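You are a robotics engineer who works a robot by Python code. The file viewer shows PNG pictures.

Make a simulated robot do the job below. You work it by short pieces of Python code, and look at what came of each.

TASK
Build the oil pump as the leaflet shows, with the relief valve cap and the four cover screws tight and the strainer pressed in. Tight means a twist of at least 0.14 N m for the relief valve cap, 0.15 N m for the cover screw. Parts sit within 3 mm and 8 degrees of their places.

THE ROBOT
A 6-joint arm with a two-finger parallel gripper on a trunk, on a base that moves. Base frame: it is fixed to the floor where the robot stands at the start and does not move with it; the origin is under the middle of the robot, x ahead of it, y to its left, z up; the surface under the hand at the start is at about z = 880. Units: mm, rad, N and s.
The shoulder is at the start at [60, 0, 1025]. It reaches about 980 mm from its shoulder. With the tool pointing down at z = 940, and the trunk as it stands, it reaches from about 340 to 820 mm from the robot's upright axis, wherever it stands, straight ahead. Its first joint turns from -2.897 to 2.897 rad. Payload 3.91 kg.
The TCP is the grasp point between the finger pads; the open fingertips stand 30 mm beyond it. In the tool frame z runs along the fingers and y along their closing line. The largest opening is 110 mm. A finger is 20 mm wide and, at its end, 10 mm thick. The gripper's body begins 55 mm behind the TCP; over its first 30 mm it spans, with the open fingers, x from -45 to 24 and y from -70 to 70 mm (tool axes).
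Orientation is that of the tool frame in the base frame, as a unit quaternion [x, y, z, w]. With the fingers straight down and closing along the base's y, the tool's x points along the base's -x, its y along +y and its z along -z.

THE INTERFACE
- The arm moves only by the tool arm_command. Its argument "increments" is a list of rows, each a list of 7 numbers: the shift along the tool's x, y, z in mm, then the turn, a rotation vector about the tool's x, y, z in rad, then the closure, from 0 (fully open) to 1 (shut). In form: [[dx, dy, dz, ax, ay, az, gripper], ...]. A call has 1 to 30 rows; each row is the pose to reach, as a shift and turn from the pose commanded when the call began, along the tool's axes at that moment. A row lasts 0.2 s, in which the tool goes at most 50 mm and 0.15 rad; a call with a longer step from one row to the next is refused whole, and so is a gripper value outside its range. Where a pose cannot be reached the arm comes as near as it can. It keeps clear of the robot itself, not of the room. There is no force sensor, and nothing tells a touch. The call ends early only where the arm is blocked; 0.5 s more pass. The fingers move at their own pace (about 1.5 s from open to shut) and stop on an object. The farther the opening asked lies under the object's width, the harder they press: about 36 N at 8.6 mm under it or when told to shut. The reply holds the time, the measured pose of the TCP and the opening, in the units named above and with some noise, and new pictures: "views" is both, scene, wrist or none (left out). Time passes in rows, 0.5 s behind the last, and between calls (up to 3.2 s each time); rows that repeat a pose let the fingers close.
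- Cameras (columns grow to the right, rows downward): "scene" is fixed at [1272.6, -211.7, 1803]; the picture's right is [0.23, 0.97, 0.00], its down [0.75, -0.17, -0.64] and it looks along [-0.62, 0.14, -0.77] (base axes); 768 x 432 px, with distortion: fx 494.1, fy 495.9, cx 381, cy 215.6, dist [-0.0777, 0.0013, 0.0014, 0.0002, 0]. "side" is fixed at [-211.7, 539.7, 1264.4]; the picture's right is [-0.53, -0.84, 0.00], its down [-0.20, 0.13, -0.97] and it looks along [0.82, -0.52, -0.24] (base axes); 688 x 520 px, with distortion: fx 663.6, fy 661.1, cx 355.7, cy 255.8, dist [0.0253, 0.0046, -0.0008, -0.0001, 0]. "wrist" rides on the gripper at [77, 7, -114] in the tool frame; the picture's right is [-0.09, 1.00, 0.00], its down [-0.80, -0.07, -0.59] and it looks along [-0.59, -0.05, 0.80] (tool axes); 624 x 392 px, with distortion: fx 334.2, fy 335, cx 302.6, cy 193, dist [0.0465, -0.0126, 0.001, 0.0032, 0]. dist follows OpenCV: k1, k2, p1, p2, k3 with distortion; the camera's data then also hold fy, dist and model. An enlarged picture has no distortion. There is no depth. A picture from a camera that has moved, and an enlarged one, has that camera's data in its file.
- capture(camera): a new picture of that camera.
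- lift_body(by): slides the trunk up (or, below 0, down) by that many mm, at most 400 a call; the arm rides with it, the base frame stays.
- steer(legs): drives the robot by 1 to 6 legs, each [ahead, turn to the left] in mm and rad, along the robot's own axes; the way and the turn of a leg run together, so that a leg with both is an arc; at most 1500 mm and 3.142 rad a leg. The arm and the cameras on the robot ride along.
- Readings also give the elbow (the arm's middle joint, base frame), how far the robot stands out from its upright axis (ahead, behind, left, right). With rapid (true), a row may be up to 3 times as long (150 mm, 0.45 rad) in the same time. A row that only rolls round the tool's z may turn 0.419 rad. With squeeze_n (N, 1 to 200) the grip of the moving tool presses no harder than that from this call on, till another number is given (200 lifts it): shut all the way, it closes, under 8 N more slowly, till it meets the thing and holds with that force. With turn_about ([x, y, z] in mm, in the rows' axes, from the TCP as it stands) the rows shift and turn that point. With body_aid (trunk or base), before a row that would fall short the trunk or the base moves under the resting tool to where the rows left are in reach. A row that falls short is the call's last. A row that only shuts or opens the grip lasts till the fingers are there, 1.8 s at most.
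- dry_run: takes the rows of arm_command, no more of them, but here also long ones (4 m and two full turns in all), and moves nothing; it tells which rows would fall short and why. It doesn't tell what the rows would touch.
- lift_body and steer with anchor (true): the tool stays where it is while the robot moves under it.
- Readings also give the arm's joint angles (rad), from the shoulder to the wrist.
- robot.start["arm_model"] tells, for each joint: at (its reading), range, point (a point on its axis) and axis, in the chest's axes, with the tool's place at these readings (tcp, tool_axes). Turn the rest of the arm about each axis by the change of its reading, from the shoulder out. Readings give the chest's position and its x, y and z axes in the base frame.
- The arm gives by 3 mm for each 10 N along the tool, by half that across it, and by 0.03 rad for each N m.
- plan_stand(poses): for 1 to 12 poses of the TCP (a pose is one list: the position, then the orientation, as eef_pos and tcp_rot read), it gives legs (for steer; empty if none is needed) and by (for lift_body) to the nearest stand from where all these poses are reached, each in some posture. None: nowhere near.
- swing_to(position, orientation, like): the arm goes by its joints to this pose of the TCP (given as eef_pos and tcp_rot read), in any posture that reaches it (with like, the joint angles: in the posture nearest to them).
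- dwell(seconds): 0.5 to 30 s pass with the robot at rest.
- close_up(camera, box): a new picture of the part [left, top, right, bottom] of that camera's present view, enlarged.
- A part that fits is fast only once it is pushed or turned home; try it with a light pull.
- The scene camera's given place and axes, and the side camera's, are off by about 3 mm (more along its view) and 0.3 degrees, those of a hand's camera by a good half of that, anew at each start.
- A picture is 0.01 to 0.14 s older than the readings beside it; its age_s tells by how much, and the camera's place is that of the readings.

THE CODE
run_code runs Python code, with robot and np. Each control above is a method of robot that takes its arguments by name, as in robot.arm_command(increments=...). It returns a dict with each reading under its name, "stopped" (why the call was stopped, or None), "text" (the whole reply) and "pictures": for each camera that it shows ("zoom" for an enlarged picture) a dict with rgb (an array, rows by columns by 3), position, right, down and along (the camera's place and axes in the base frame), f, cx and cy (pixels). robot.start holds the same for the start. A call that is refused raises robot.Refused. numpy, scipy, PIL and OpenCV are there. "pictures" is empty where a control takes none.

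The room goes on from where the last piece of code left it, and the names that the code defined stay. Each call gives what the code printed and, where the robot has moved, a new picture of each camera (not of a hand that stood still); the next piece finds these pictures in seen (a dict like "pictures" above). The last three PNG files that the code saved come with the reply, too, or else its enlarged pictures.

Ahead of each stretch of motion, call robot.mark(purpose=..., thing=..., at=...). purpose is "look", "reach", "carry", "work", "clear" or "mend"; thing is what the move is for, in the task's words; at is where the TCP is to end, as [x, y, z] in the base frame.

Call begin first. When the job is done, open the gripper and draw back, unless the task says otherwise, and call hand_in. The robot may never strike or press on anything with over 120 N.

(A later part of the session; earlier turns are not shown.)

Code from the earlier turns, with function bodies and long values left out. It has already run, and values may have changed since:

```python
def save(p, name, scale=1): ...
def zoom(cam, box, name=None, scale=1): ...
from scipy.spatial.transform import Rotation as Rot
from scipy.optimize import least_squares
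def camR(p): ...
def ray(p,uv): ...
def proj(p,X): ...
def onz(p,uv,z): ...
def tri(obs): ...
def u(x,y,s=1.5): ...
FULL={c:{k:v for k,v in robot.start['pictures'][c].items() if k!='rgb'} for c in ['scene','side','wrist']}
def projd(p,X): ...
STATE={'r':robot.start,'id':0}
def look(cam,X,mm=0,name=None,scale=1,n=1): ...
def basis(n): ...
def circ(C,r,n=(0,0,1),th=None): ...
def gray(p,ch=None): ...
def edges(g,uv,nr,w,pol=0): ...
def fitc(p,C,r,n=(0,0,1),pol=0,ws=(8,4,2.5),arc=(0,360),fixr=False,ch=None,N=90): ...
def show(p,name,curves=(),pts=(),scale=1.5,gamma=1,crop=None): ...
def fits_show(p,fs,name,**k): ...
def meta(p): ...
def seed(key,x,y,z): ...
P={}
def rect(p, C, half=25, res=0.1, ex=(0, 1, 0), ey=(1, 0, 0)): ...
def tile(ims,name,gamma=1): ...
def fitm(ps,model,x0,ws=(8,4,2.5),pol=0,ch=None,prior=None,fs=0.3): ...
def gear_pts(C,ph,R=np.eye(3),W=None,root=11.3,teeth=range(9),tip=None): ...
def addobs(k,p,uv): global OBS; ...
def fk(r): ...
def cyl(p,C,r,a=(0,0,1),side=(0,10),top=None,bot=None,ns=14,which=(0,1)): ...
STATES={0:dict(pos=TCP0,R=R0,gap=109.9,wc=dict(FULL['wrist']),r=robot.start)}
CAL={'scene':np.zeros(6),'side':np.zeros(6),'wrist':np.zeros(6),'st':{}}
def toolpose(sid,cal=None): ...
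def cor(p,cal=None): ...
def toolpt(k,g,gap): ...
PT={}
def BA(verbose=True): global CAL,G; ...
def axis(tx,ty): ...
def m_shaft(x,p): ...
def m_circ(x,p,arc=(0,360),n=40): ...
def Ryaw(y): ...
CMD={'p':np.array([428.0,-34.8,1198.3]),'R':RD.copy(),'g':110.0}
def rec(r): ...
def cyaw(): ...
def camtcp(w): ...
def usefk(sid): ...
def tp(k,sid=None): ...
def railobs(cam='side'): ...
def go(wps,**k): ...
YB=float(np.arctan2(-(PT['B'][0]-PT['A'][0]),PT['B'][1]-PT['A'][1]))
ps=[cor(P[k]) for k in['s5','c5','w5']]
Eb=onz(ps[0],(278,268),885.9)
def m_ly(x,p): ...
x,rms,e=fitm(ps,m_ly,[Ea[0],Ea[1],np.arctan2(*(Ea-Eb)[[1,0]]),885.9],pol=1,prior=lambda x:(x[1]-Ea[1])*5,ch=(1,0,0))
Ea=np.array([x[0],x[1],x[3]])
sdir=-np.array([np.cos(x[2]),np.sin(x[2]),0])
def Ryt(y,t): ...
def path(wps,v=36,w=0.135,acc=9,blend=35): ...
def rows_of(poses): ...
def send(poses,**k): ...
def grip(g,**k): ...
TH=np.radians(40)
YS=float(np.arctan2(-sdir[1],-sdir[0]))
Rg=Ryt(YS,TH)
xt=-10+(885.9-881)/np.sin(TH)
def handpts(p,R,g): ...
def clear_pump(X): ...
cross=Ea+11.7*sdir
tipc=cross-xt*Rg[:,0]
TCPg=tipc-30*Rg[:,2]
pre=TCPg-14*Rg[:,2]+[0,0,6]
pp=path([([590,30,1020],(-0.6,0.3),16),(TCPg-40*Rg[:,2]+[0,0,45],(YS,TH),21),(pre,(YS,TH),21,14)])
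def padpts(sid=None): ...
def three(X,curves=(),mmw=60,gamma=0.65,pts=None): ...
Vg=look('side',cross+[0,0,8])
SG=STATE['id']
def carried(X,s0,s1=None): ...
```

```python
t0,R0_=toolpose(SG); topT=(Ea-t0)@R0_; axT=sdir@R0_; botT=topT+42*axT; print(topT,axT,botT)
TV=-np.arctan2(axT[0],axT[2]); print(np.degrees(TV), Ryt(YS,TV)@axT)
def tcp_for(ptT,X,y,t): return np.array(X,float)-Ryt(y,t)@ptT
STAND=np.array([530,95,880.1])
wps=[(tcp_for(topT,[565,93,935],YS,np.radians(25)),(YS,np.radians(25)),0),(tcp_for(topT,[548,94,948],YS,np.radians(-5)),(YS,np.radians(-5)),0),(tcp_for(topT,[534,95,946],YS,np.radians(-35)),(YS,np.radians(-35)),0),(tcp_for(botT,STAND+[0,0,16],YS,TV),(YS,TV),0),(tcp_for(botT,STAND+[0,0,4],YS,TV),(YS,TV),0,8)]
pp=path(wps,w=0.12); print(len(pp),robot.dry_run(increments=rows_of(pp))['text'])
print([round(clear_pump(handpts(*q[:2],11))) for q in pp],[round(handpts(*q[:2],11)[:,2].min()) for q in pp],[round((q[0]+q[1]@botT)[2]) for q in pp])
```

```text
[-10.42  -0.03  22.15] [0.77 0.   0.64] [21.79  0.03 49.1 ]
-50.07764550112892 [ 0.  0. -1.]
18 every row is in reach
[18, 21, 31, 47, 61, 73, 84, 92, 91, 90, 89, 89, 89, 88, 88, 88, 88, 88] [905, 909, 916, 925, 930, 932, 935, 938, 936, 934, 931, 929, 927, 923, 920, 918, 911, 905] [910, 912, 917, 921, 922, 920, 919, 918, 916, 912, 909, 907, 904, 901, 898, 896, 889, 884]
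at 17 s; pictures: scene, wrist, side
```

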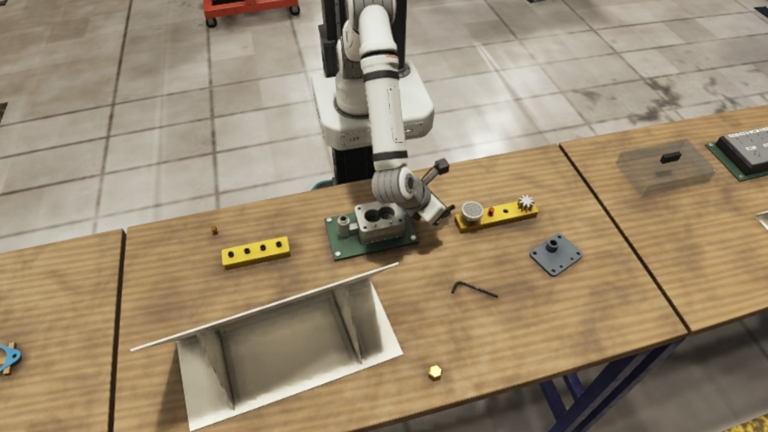

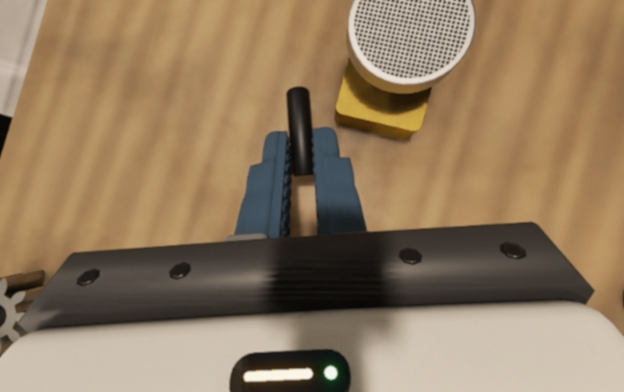

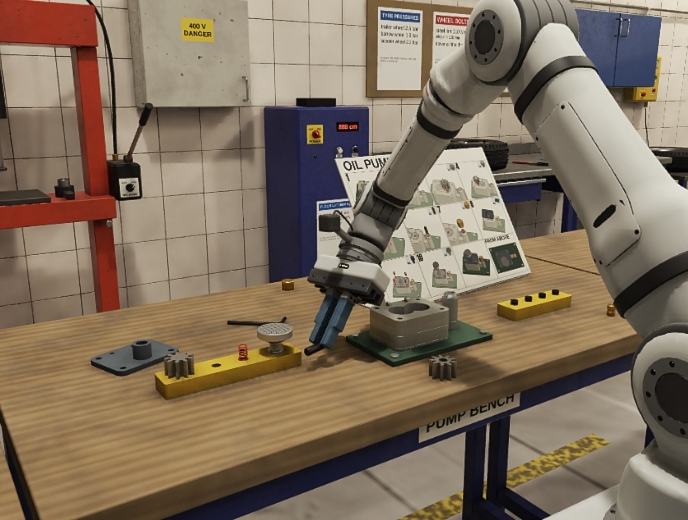

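```python
robot.mark(purpose='mend',thing='idler shaft, stood upright for a new grip',at=[float(v) for v in tcp_for(botT,STAND,YS,TV)])
send(pp)
def tw(XT,sid=None):
    t,R=toolpose(STATE['id'] if sid is None else sid); return t+np.array(XT)@R.T
B=tw(botT); print(B,tw(topT))
V=three(B+[0,0,18],[circ(B,4.7),circ(B+[0,0,1.2],5.9),circ(B+[0,0,42],4.7)])
```

```text
#9 t=20.5 pos [521.5 117.4 931.3] err [-0.16  0.24 -1.03] rot err mrad [ 2.83  2.48 -1.83] gap 10.7 j7 2.47 stopped None
[530.62  95.34 884.9 ] [530.61  95.2  926.9 ]
at 21 s; pictures: scene, wrist, side, a.png, b.png, c.png
```

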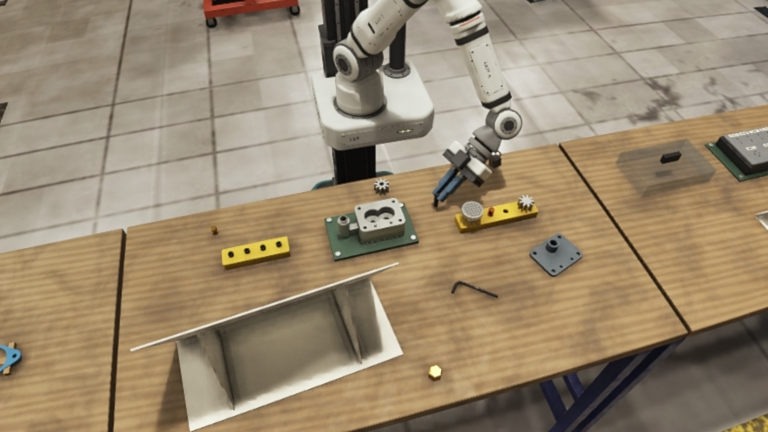

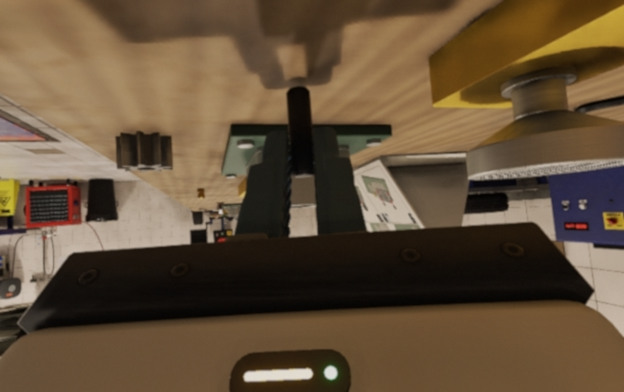

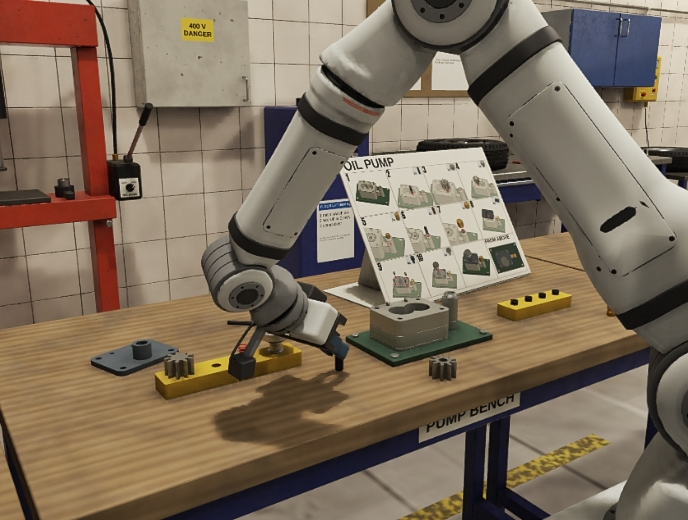

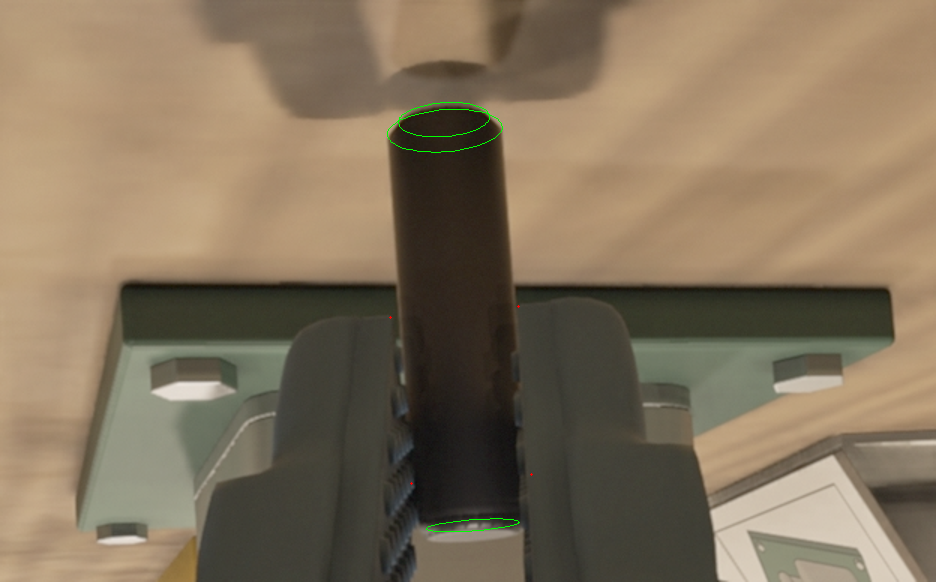

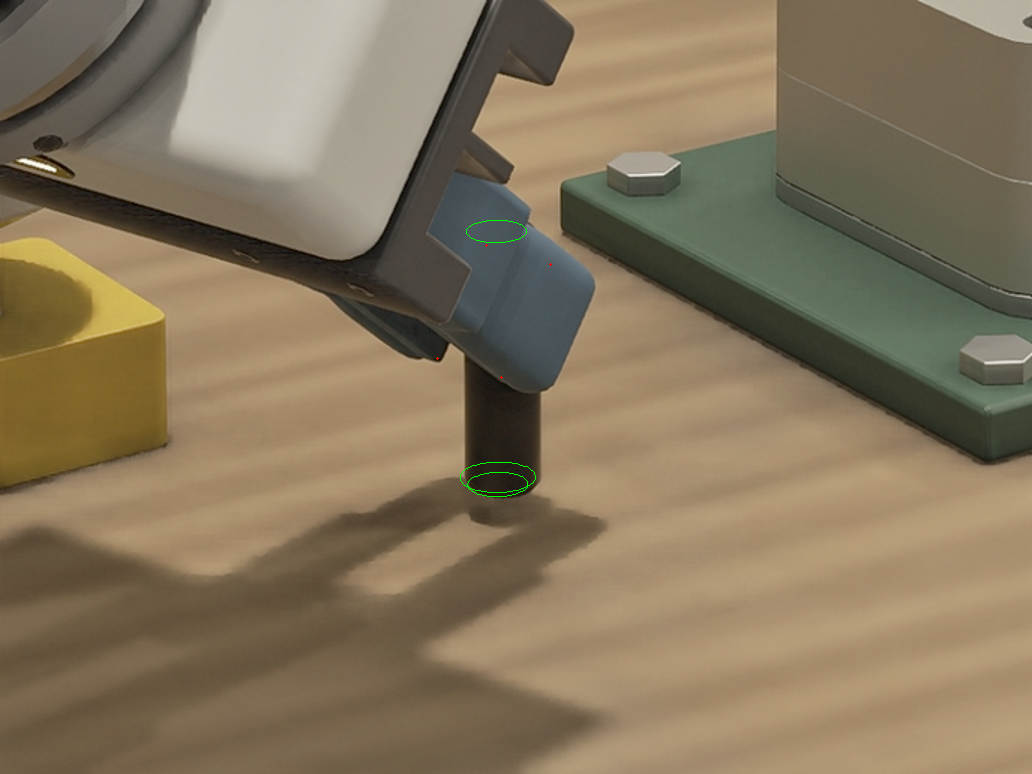

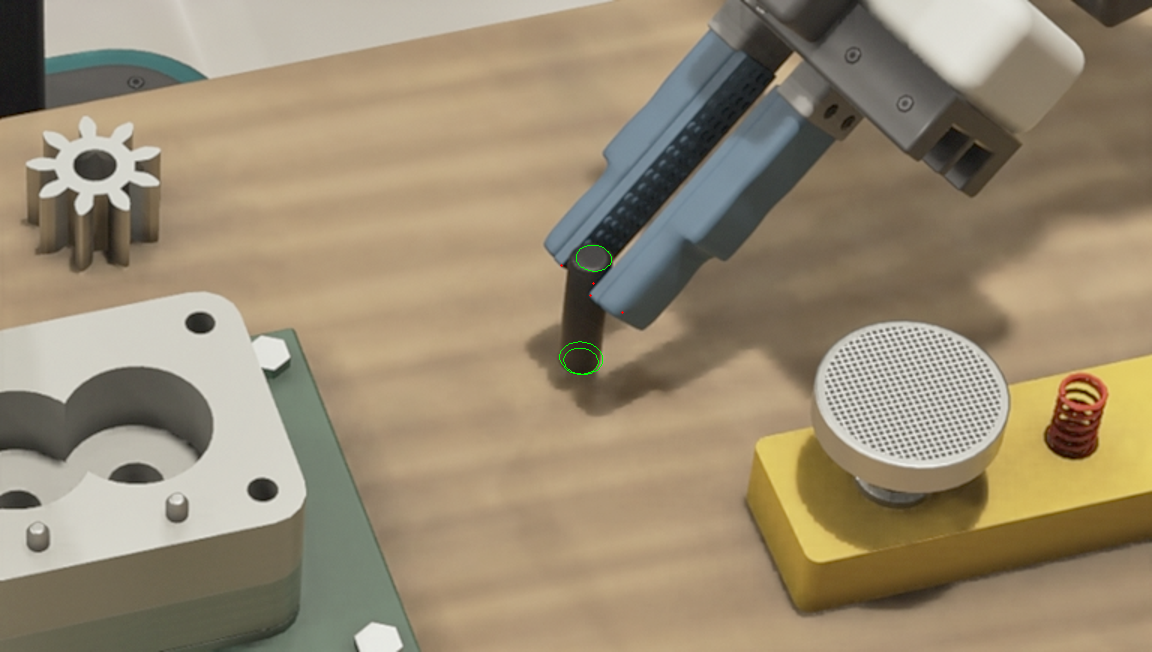

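```python
ps=[cor(V['side']),cor(V['scene'])]
def m_f(x,p): return cyl(p,x[:3]+[0,0,42],5.9,side=(27,39),bot=(42,4.7) if p['cam']=='side' else None,ns=8)
x,rms,e=fitm(ps,m_f,B,pol=1,ch=(1,0,0)); print(x,rms)
dz=x[2]-880.1; foot=np.array([x[0],x[1],880.1])
go([(CMD['p']-[0,0,dz+0.2],(YS,TV),0,3)])
grip(32)
V=three(foot+[0,0,18],[circ(foot,4.7),circ(foot+[0,0,1.2],5.9),circ(foot+[0,0,42],4.7)])
```

```text
[531.16  94.16 884.21] 0.18940416107442662
#10 t=21.2 pos [521.9 117.1 928.2] err [ 0.24 -0.06  0.19] rot err mrad [ 2.83  2.48 -1.83] gap 10.7 j7 2.478 stopped None
   fk [521.94 117.55 928.37] fk-cmd [0.28 0.39 0.36]
#11 t=22.0 pos [522.  117.2 927.8] err [ 0.34  0.04 -0.21] rot err mrad [ 2.83  2.48 -1.83] gap 31.5 j7 2.48 stopped None
at 22 s; pictures: scene, wrist, side, a.png, b.png, c.png
```

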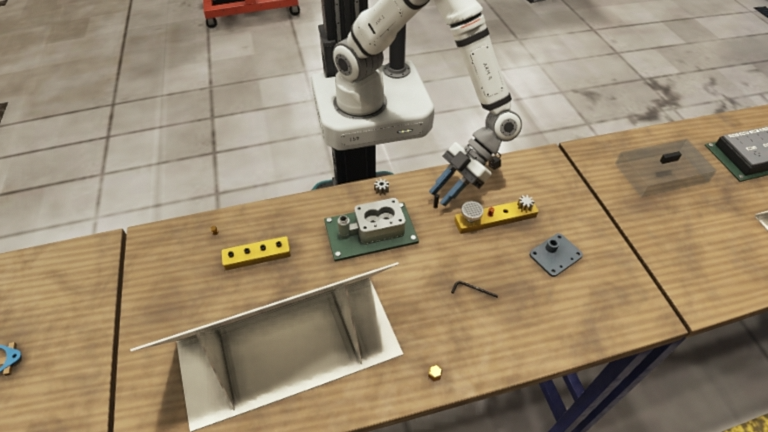

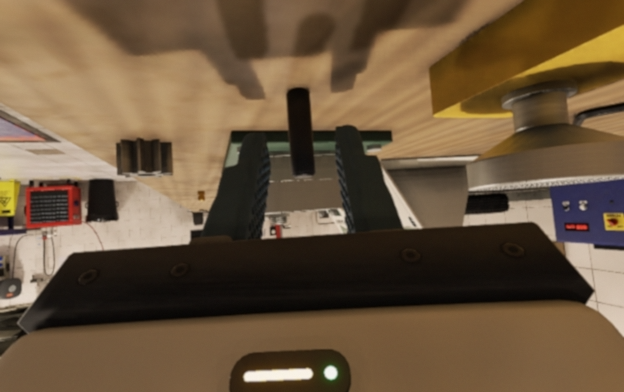

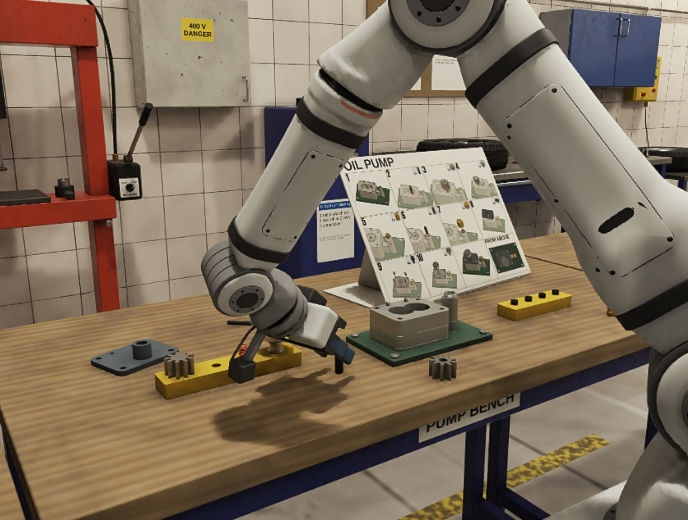

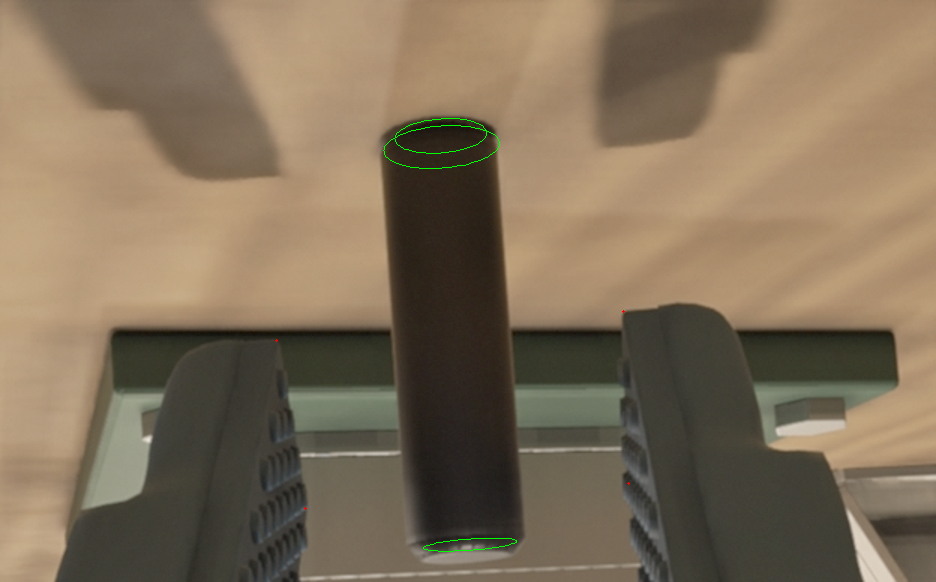

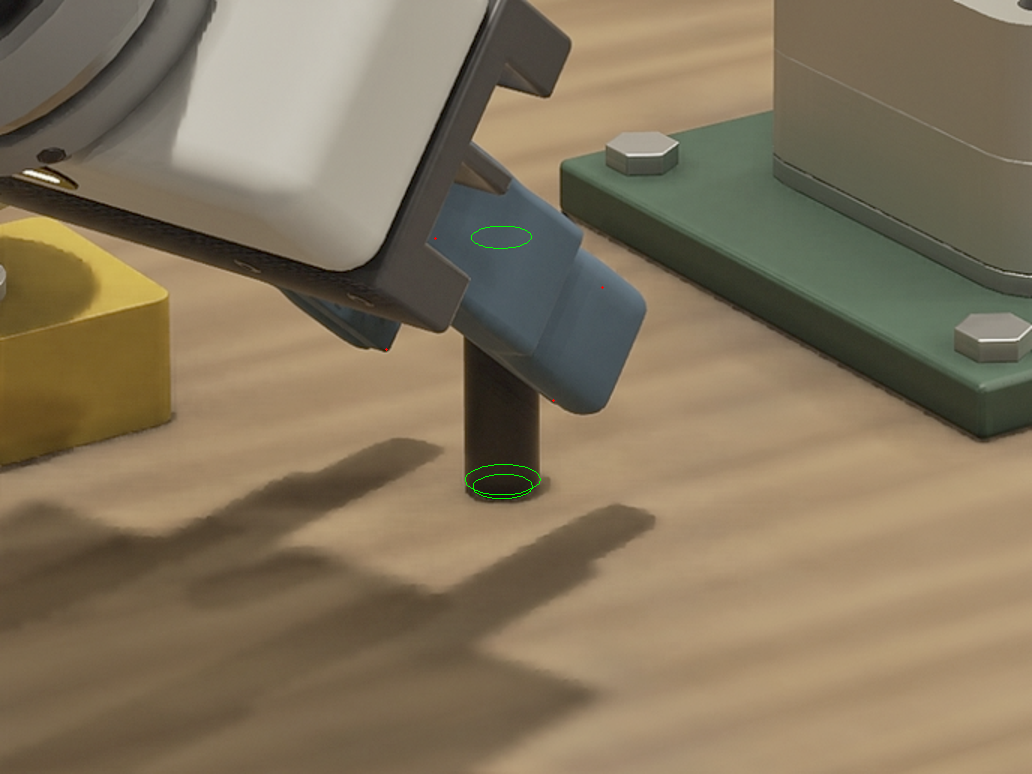

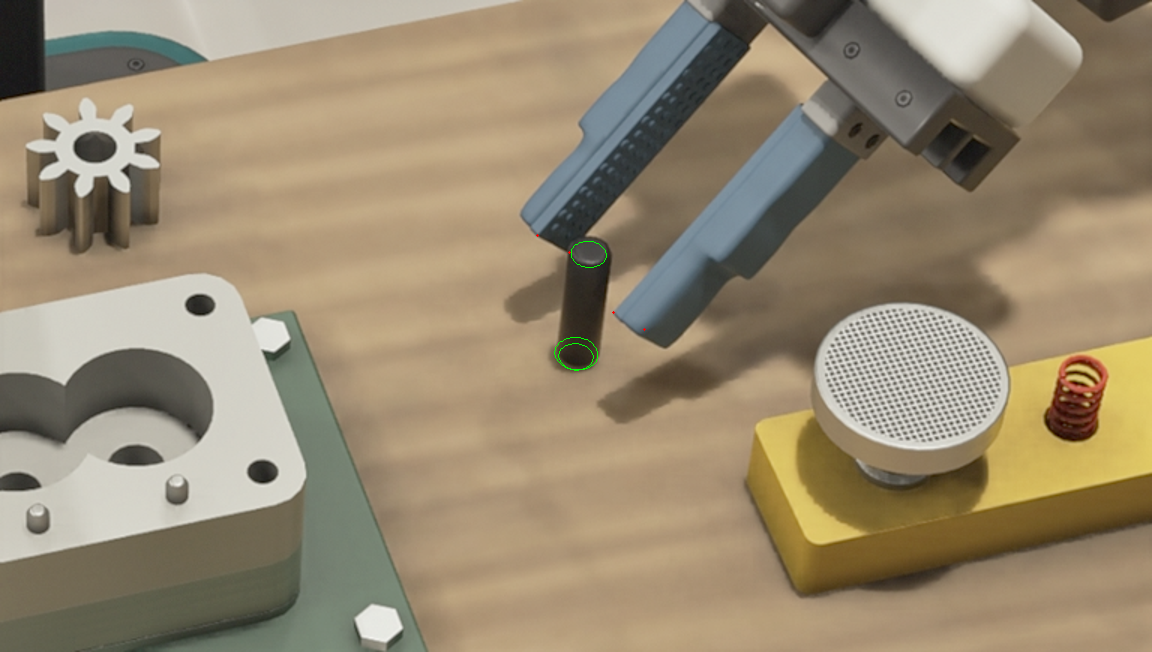

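```python
ps=[cor(V['side']),cor(V['scene']),cor(V['wrist'])]
def m_f(x,p): return cyl(p,[x[0],x[1],923.1],5.9,side=(25,39) if p['cam']=='side' else (5,36),top=(0,4.9) if p['cam']=='scene' else None,ns=8)
x,rms,e=fitm(ps[:2],m_f,foot[:2],pol=1,ch=(1,0,0)); print(x,rms); foot[:2]=x
tip0=CMD['p']+30*CMD['R'][:,2]; tip1=np.r_[foot[:2],910.5]; y0,t0_=CMD['yaw'],CMD['tilt']
n=14; pp=[]
for i in range(1,n+1):
    s_=i/n; s_=0.5*s_+0.5*(0.5-0.5*np.cos(np.pi*s_)); y=y0+(YB-y0)*s_; t=t0_*(1-s_); R=Ryt(y,t)
    tip=tip0+(tip1-tip0)*s_+[0,0,4*np.sin(np.pi*s_)]
    pp.append((tip-30*R[:,2],R,32 if s_<0.85 else 24,y,t))
print(robot.dry_run(increments=rows_of(pp))['text'])
robot.mark(purpose='mend',thing='idler shaft, new grip from above',at=[float(v) for v in pp[-1][0]])
send(pp)
V=three(foot+[0,0,35],[circ(foot,4.7),circ(foot+[0,0,43],4.7)])
```

```text
[530.45  94.78] 0.1718191276864635
every row is in reach
#12 t=25.2 pos [531.6  96.1 941.2] err [1.15 1.32 0.7 ] rot err mrad [-2.03  1.97  5.57] gap 23.5 j7 0.166 stopped None
at 25 s; pictures: scene, wrist, side, a.png, b.png, c.png
```

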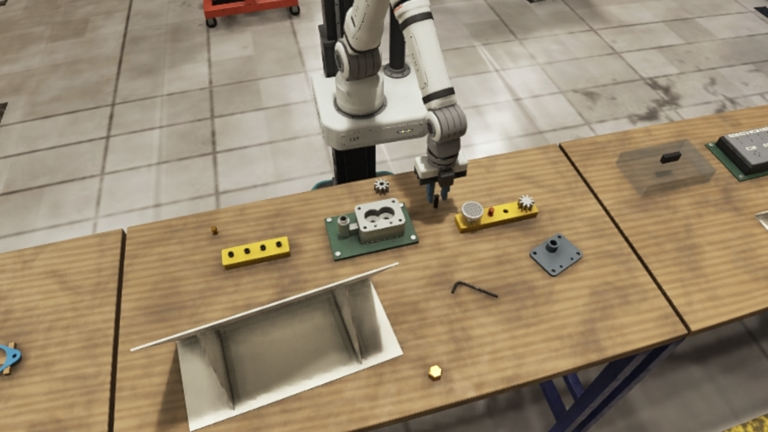

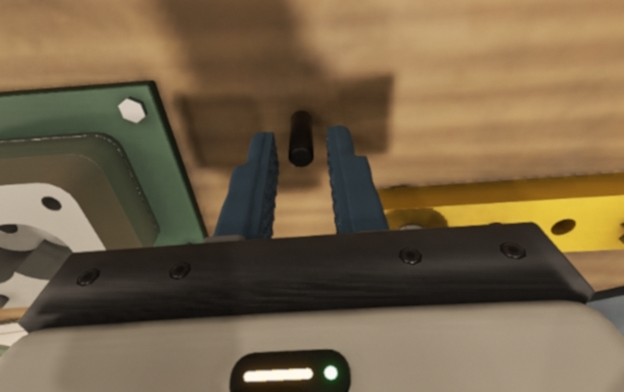

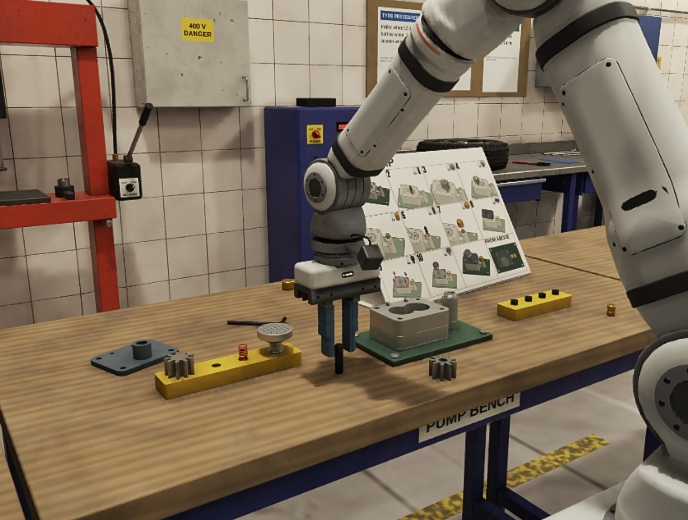

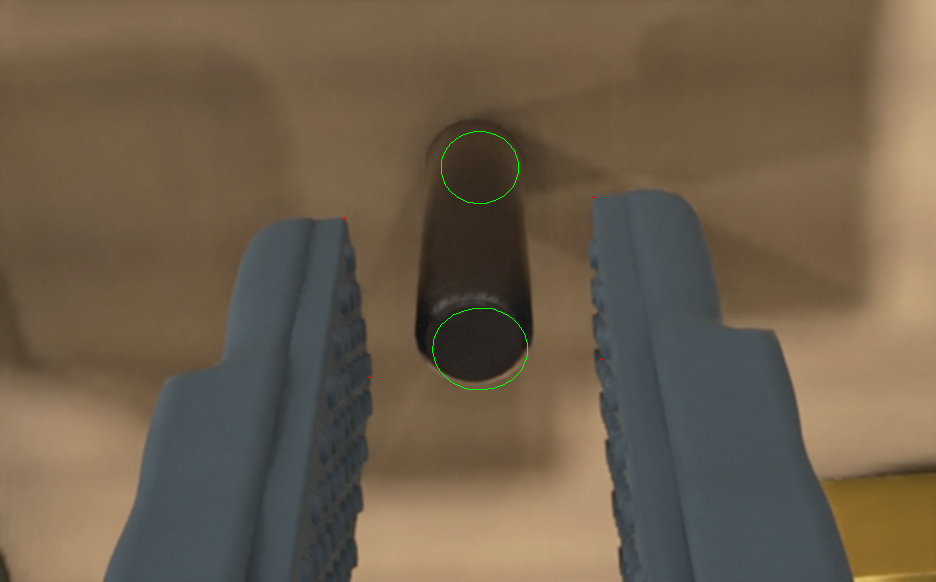

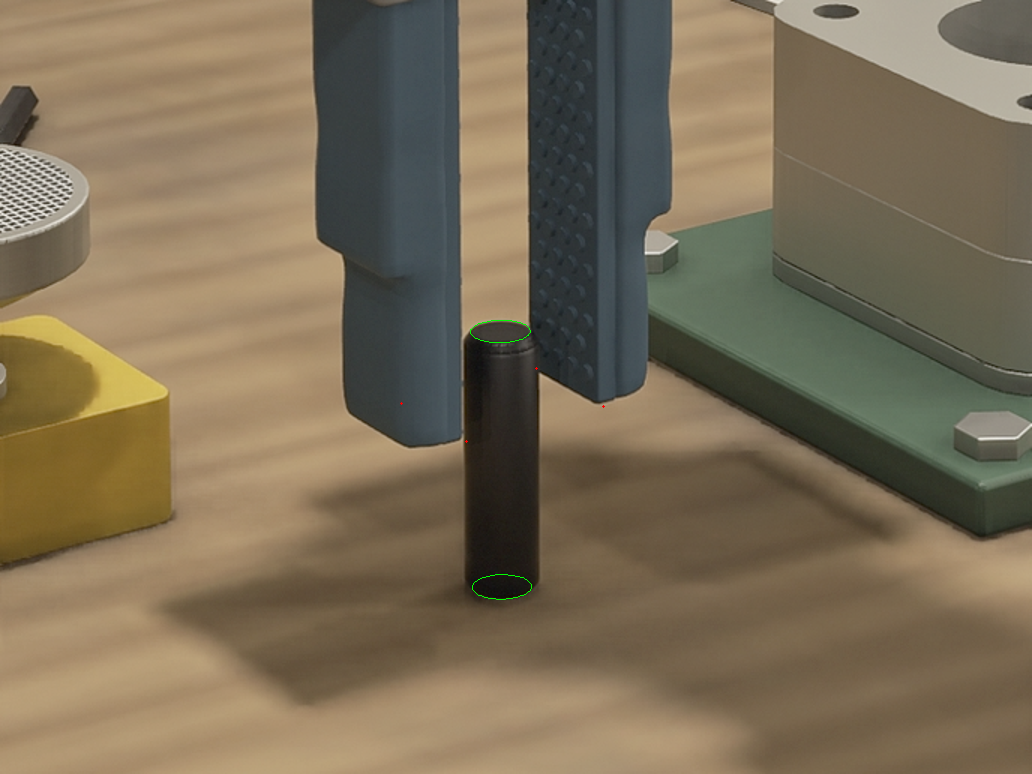

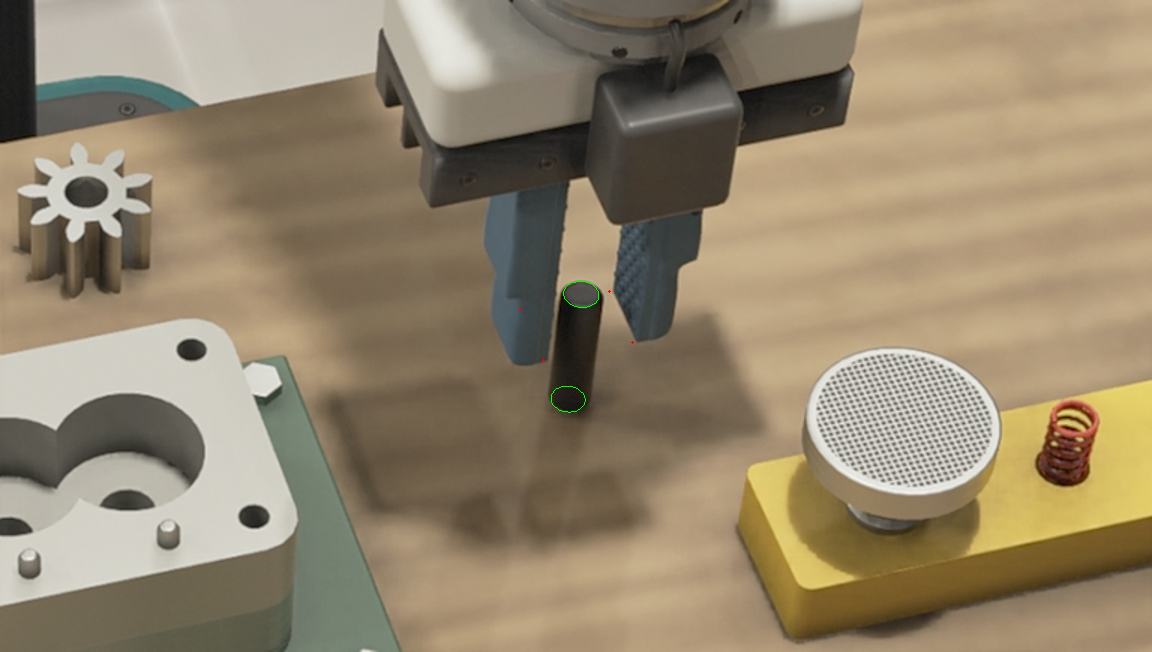

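```python
send([(CMD['p']+[-0.4,-0.5,0],CMD['R'],24,YB,0.),(CMD['p']+[-0.4,-0.5,0],CMD['R'],0,YB,0.)])
print(STATE['r']['finger_gap'])
if STATE['r']['finger_gap']>12: grip(0)
SG=STATE['id']; PI=PT['PI'].copy()
robot.mark(purpose='carry',thing='idler shaft',at=[569.3,-71.0,956])
go([(np.r_[CMD['p'][:2]+[0,-3],1018],YB,0,24),([PI[0],PI[1]+3,1018],YB,0,28),([PI[0],PI[1],996],YB,0,14)],blend=30)
t,R=toolpose(STATE['id']); B=t+R@[0,0,60.6]
V=three(B+[0,0,6],[circ(B,4.7),circ(B+[0,0,1.2],5.9),circ(PT['PD'],19.6),circ(PT['PI'],19.6)],mmw=90)
```

```text
#13 t=25.9 pos [529.9  94.5 941.2] err [-0.15  0.22  0.7 ] rot err mrad [-0.03  2.    3.57] gap 10.4 j7 0.164 stopped None
10.4
#14 t=28.8 pos [569.5 -71.1 995.1] err [ 0.2 -0.1 -0.9] rot err mrad [-0.03  2.    3.57] gap 10.3 j7 -0.171 stopped None
   fk [569.14 -71.21 995.92] fk-cmd [-0.15 -0.21 -0.08]
at 29 s; pictures: scene, wrist, side, a.png, b.png, c.png
```

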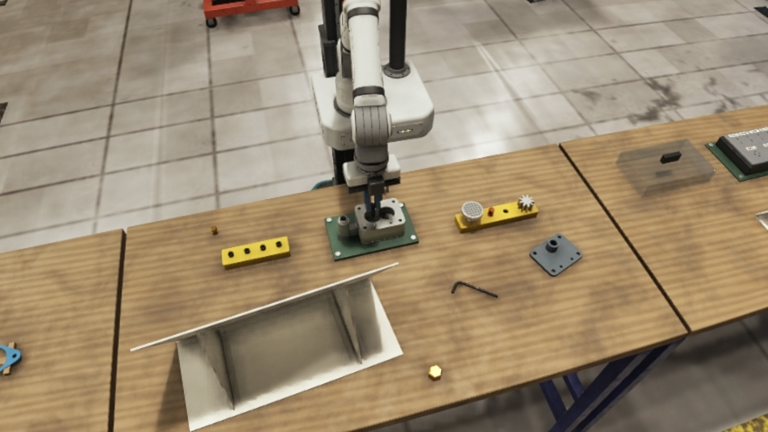

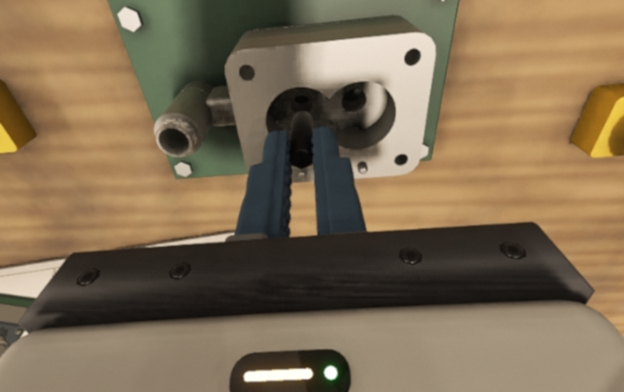

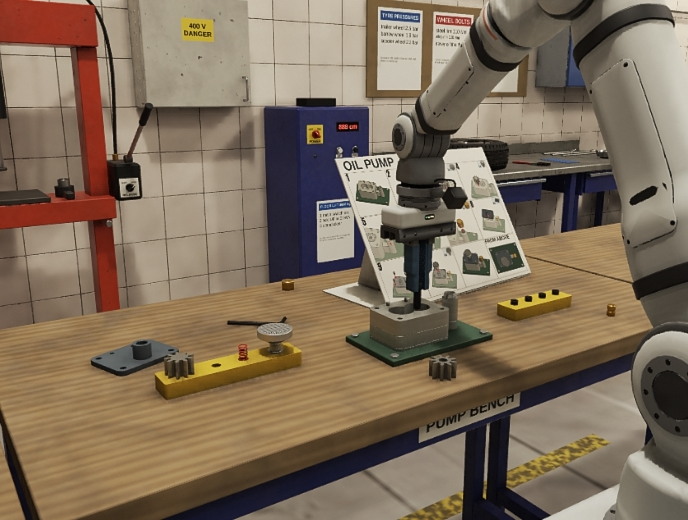

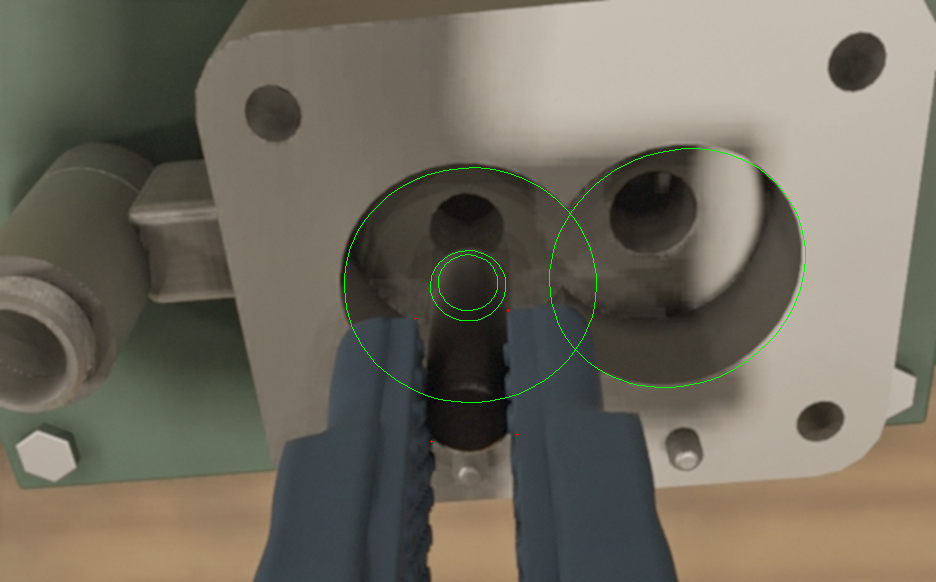

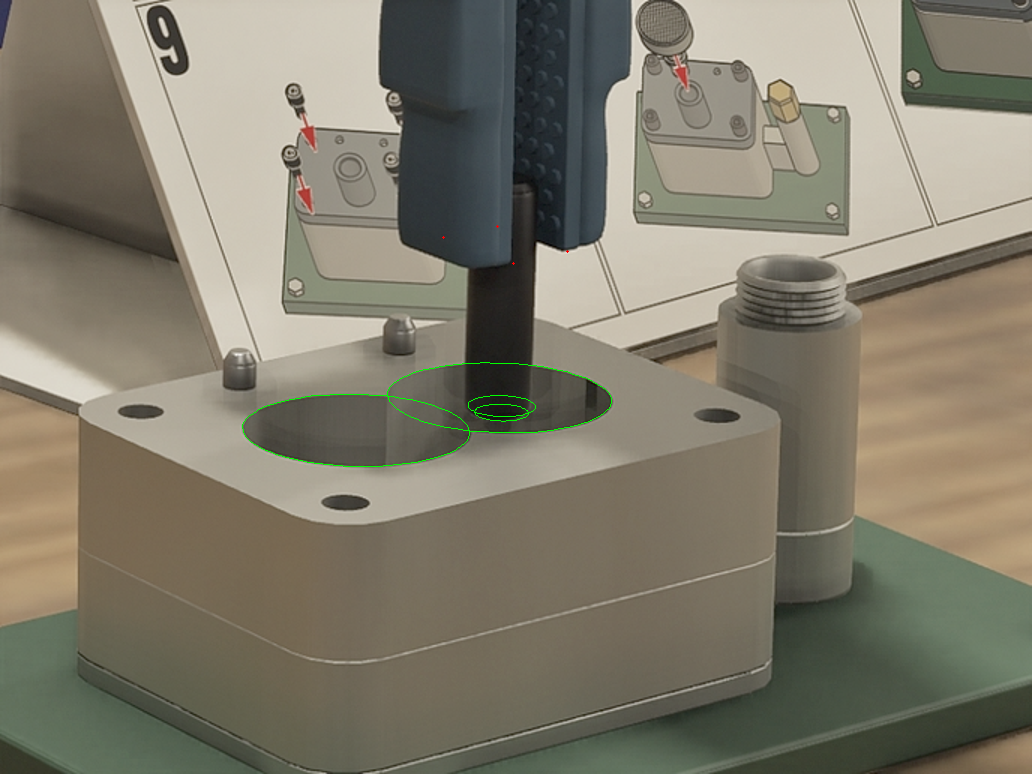

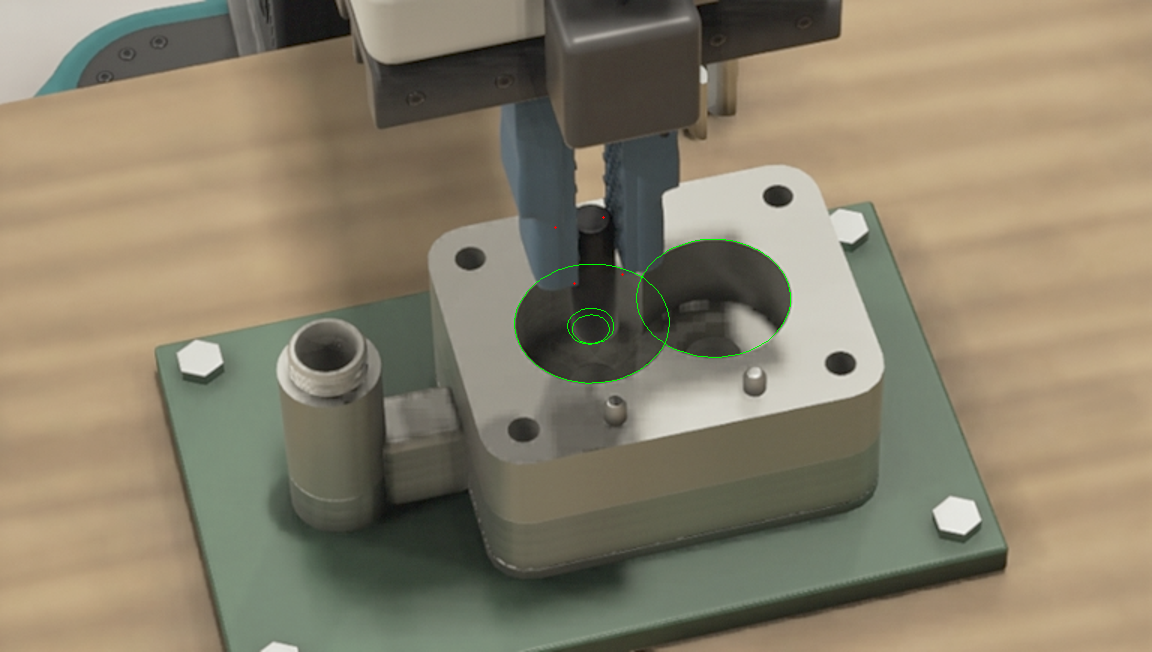

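```python
def locate(feats,rail=True,pic=None,mm=95,C=None,verbose=True):
    """refine the present tool pose: feats = [(centre, r, arc, pol)] seen by the wrist; rail screws seen by the side camera"""
    sid=STATE['id']; s=STATES[sid]; ob=[]
    if feats:
        p=pic or look('wrist',np.mean([f[0] for f in feats],0) if C is None else C,mm); q=cor(p)
        for X,r_,arc,pol in feats:
            uv=proj(q,X)
            if not(10<uv[0]<614 and 10<uv[1]<378): continue
            f=fitc(q,X,r_,pol=pol,arc=arc,ws=(9,4,2),fixr=(arc!=(0,360)))
            if verbose: print('  w',(f['C']-X).round(2),round(f['r'],2),round(f['rms'],2))
            if f['rms']<0.35: ob.append(('w',p,X,f['uv']))
    if rail:
        t,R=toolpose(sid)
        if R[:,0]@(FULL['side']['position']-t)/np.linalg.norm(FULL['side']['position']-t)>0.3:
            p=look('side',(tp('T_rail1')+tp('T_rail2'))/2); q=cor(p)
            for i in range(4):
                f=fitc(q,tp('T_rail%d'%i),2.35,n=R[:,0],pol=1,ws=(6,3,2),fixr=True)
                if f['rms']<0.3: ob.append(('s',p,toolpt('T_rail%d'%i,G,0),f['uv']))
    def f(d):
        cal=dict(CAL,st={sid:d}); r=[d/[0.6,0.6,0.6,1.2,1.2,1.2]]; t,R=toolpose(sid,cal)
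        for kind,p,X,uv in ob:
            q=cor(p,cal); Xw=X if kind=='w' else t+R@X
            r.append((proj(q,Xw)-uv)*((Xw-q['position'])@q['along'])/q['f']/(0.06 if kind=='w' else 0.12))
        return np.concatenate(r)
    o=least_squares(f,np.zeros(6),loss='soft_l1',f_scale=2); d=o.x
    s['pos'],s['R']=toolpose(sid,dict(CAL,st={sid:d})); CAL['st'].pop(sid,None); s['loc']=True
    print('locate n=%d'%len(ob),'cost %.1f'%o.cost,'pos',s['pos'],'pos-cmd',s['pos']-CMD['p'],'rot-cmd',Rot.from_matrix(s['R']@CMD['R'].T).as_rotvec()*1e3)
    return s['pos']
H=lambda k:(PT[k],3.95,(0,360),1)
locate([H('A'),H('B'),H('C'),(PT['PD'],19.6,(-50,150),1)],pic=V['wrist'])
t,R=toolpose(STATE['id'])
Vn={c:look(c,B+[0,0,18],60 if c=='wrist' else 0,n=3) for c in['side','scene','wrist']}
ps=[cor(Vn[c]) for c in Vn]
def m_h(x,p):
    a=axis(x[2],x[3]); C=np.array([x[0],x[1],978.4])
    if p['cam']=='side': 
        A1=cyl(p,C,5.9,a,side=(16,31),ns=12); return A1
    if p['cam']=='scene': return cyl(p,C,5.9,a,side=None,top=(0.3,5.3))
    return cyl(p,C,5.9,a,side=None,top=(0.5,5.4))
x,rms,e=fitm(ps[:1],m_h,[t[0],t[1],0,0],pol=1,prior=lambda x:[(x[0]-t[0])*.1,(x[1]-t[1])*3,x[2]*1,x[3]*100]); print(x.round(4),rms,'tip',x[:2]-43*x[2:4])
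cur=[circ([x[0],x[1],978.4],4.8),circ(np.r_[x[:2]-42*x[2:4],936.6],5.9)]
ims=[np.array(show(p,None,cur,scale=2,gamma=.45)) for p in ps]
tile([ims[0][200:800,480:880],ims[1][150:750,560:960],ims[2][100:700,400:850]],'a.png')
```

```text
w [-0.71 -0.58  0.  ] 3.99 0.1
  w [-0.64 -0.69  0.  ] 3.94 0.07
  w [-0.78 -0.77  0.  ] 3.92 0.05
  w [-0.71 -0.71  0.  ] 19.6 0.09
locate n=8 cost 2.4 pos [569.73 -70.61 996.27] pos-cmd [0.43 0.39 0.27] rot-cmd [-1.58  2.82  3.  ]
[568.71 -70.61  -0.01   0.  ] 0.06050080199354837 tip [569.32 -70.61]
at 29 s; pictures: a.png
```

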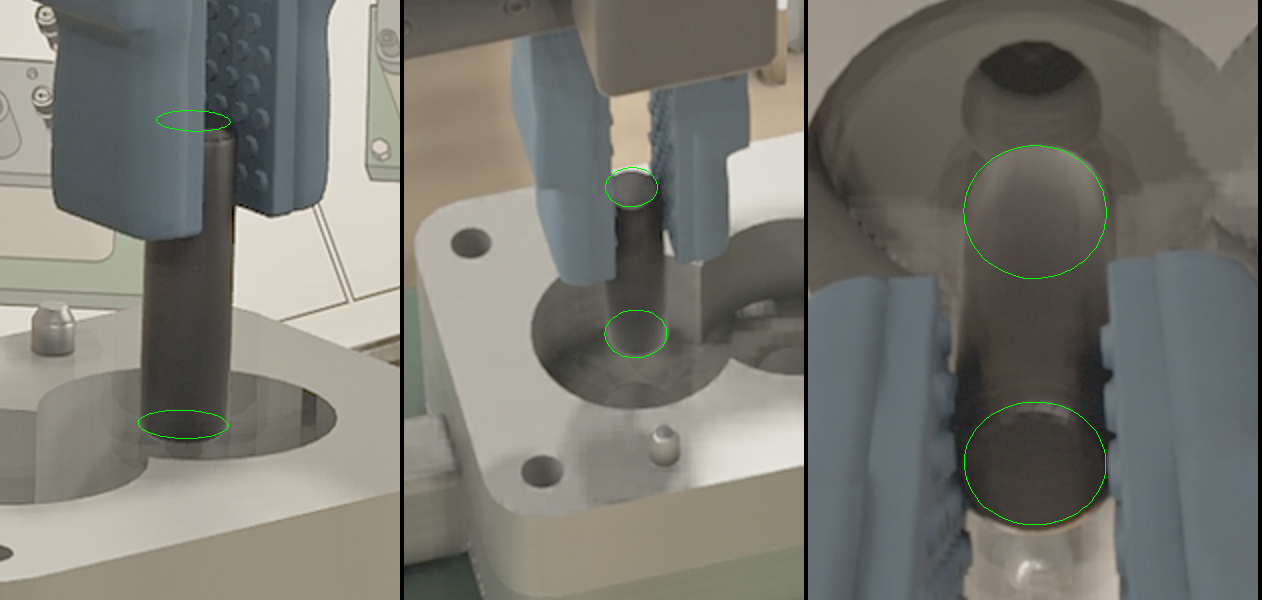

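```python
go([([569.15,-71.3,976],YB,0,10),([569.15,-71.3,968],YB,0,4)])
locate([H('A'),H('B'),H('C'),(PT['PD'],19.6,(-50,150),1)])
t,R=toolpose(STATE['id'])
V=three(t+R@[0,0,25],[circ(tw([1,0,17.8]),4.8)],mmw=70)
```

```text
#15 t=30.1 pos [570.2 -72.2 967.2] err [ 1.05 -0.9  -0.8 ] rot err mrad [-0.03  2.    3.57] gap 10.3 j7 -0.173 stopped None
   fk [569.67 -71.27 967.47] fk-cmd [ 0.52  0.03 -0.53]
  w [-0.74 -0.    0.  ] 3.97 0.08
  w [-0.83 -0.38  0.  ] 3.92 0.06
  w [-1.21 -0.37  0.  ] 3.88 0.06
  w [-1.   -0.35  0.  ] 19.6 0.07
locate n=8 cost 3.6 pos [570.17 -71.2  968.26] pos-cmd [1.02 0.1  0.26] rot-cmd [-0.99  3.05  3.61]
at 30 s; pictures: scene, wrist, side, a.png, b.png, c.png
```

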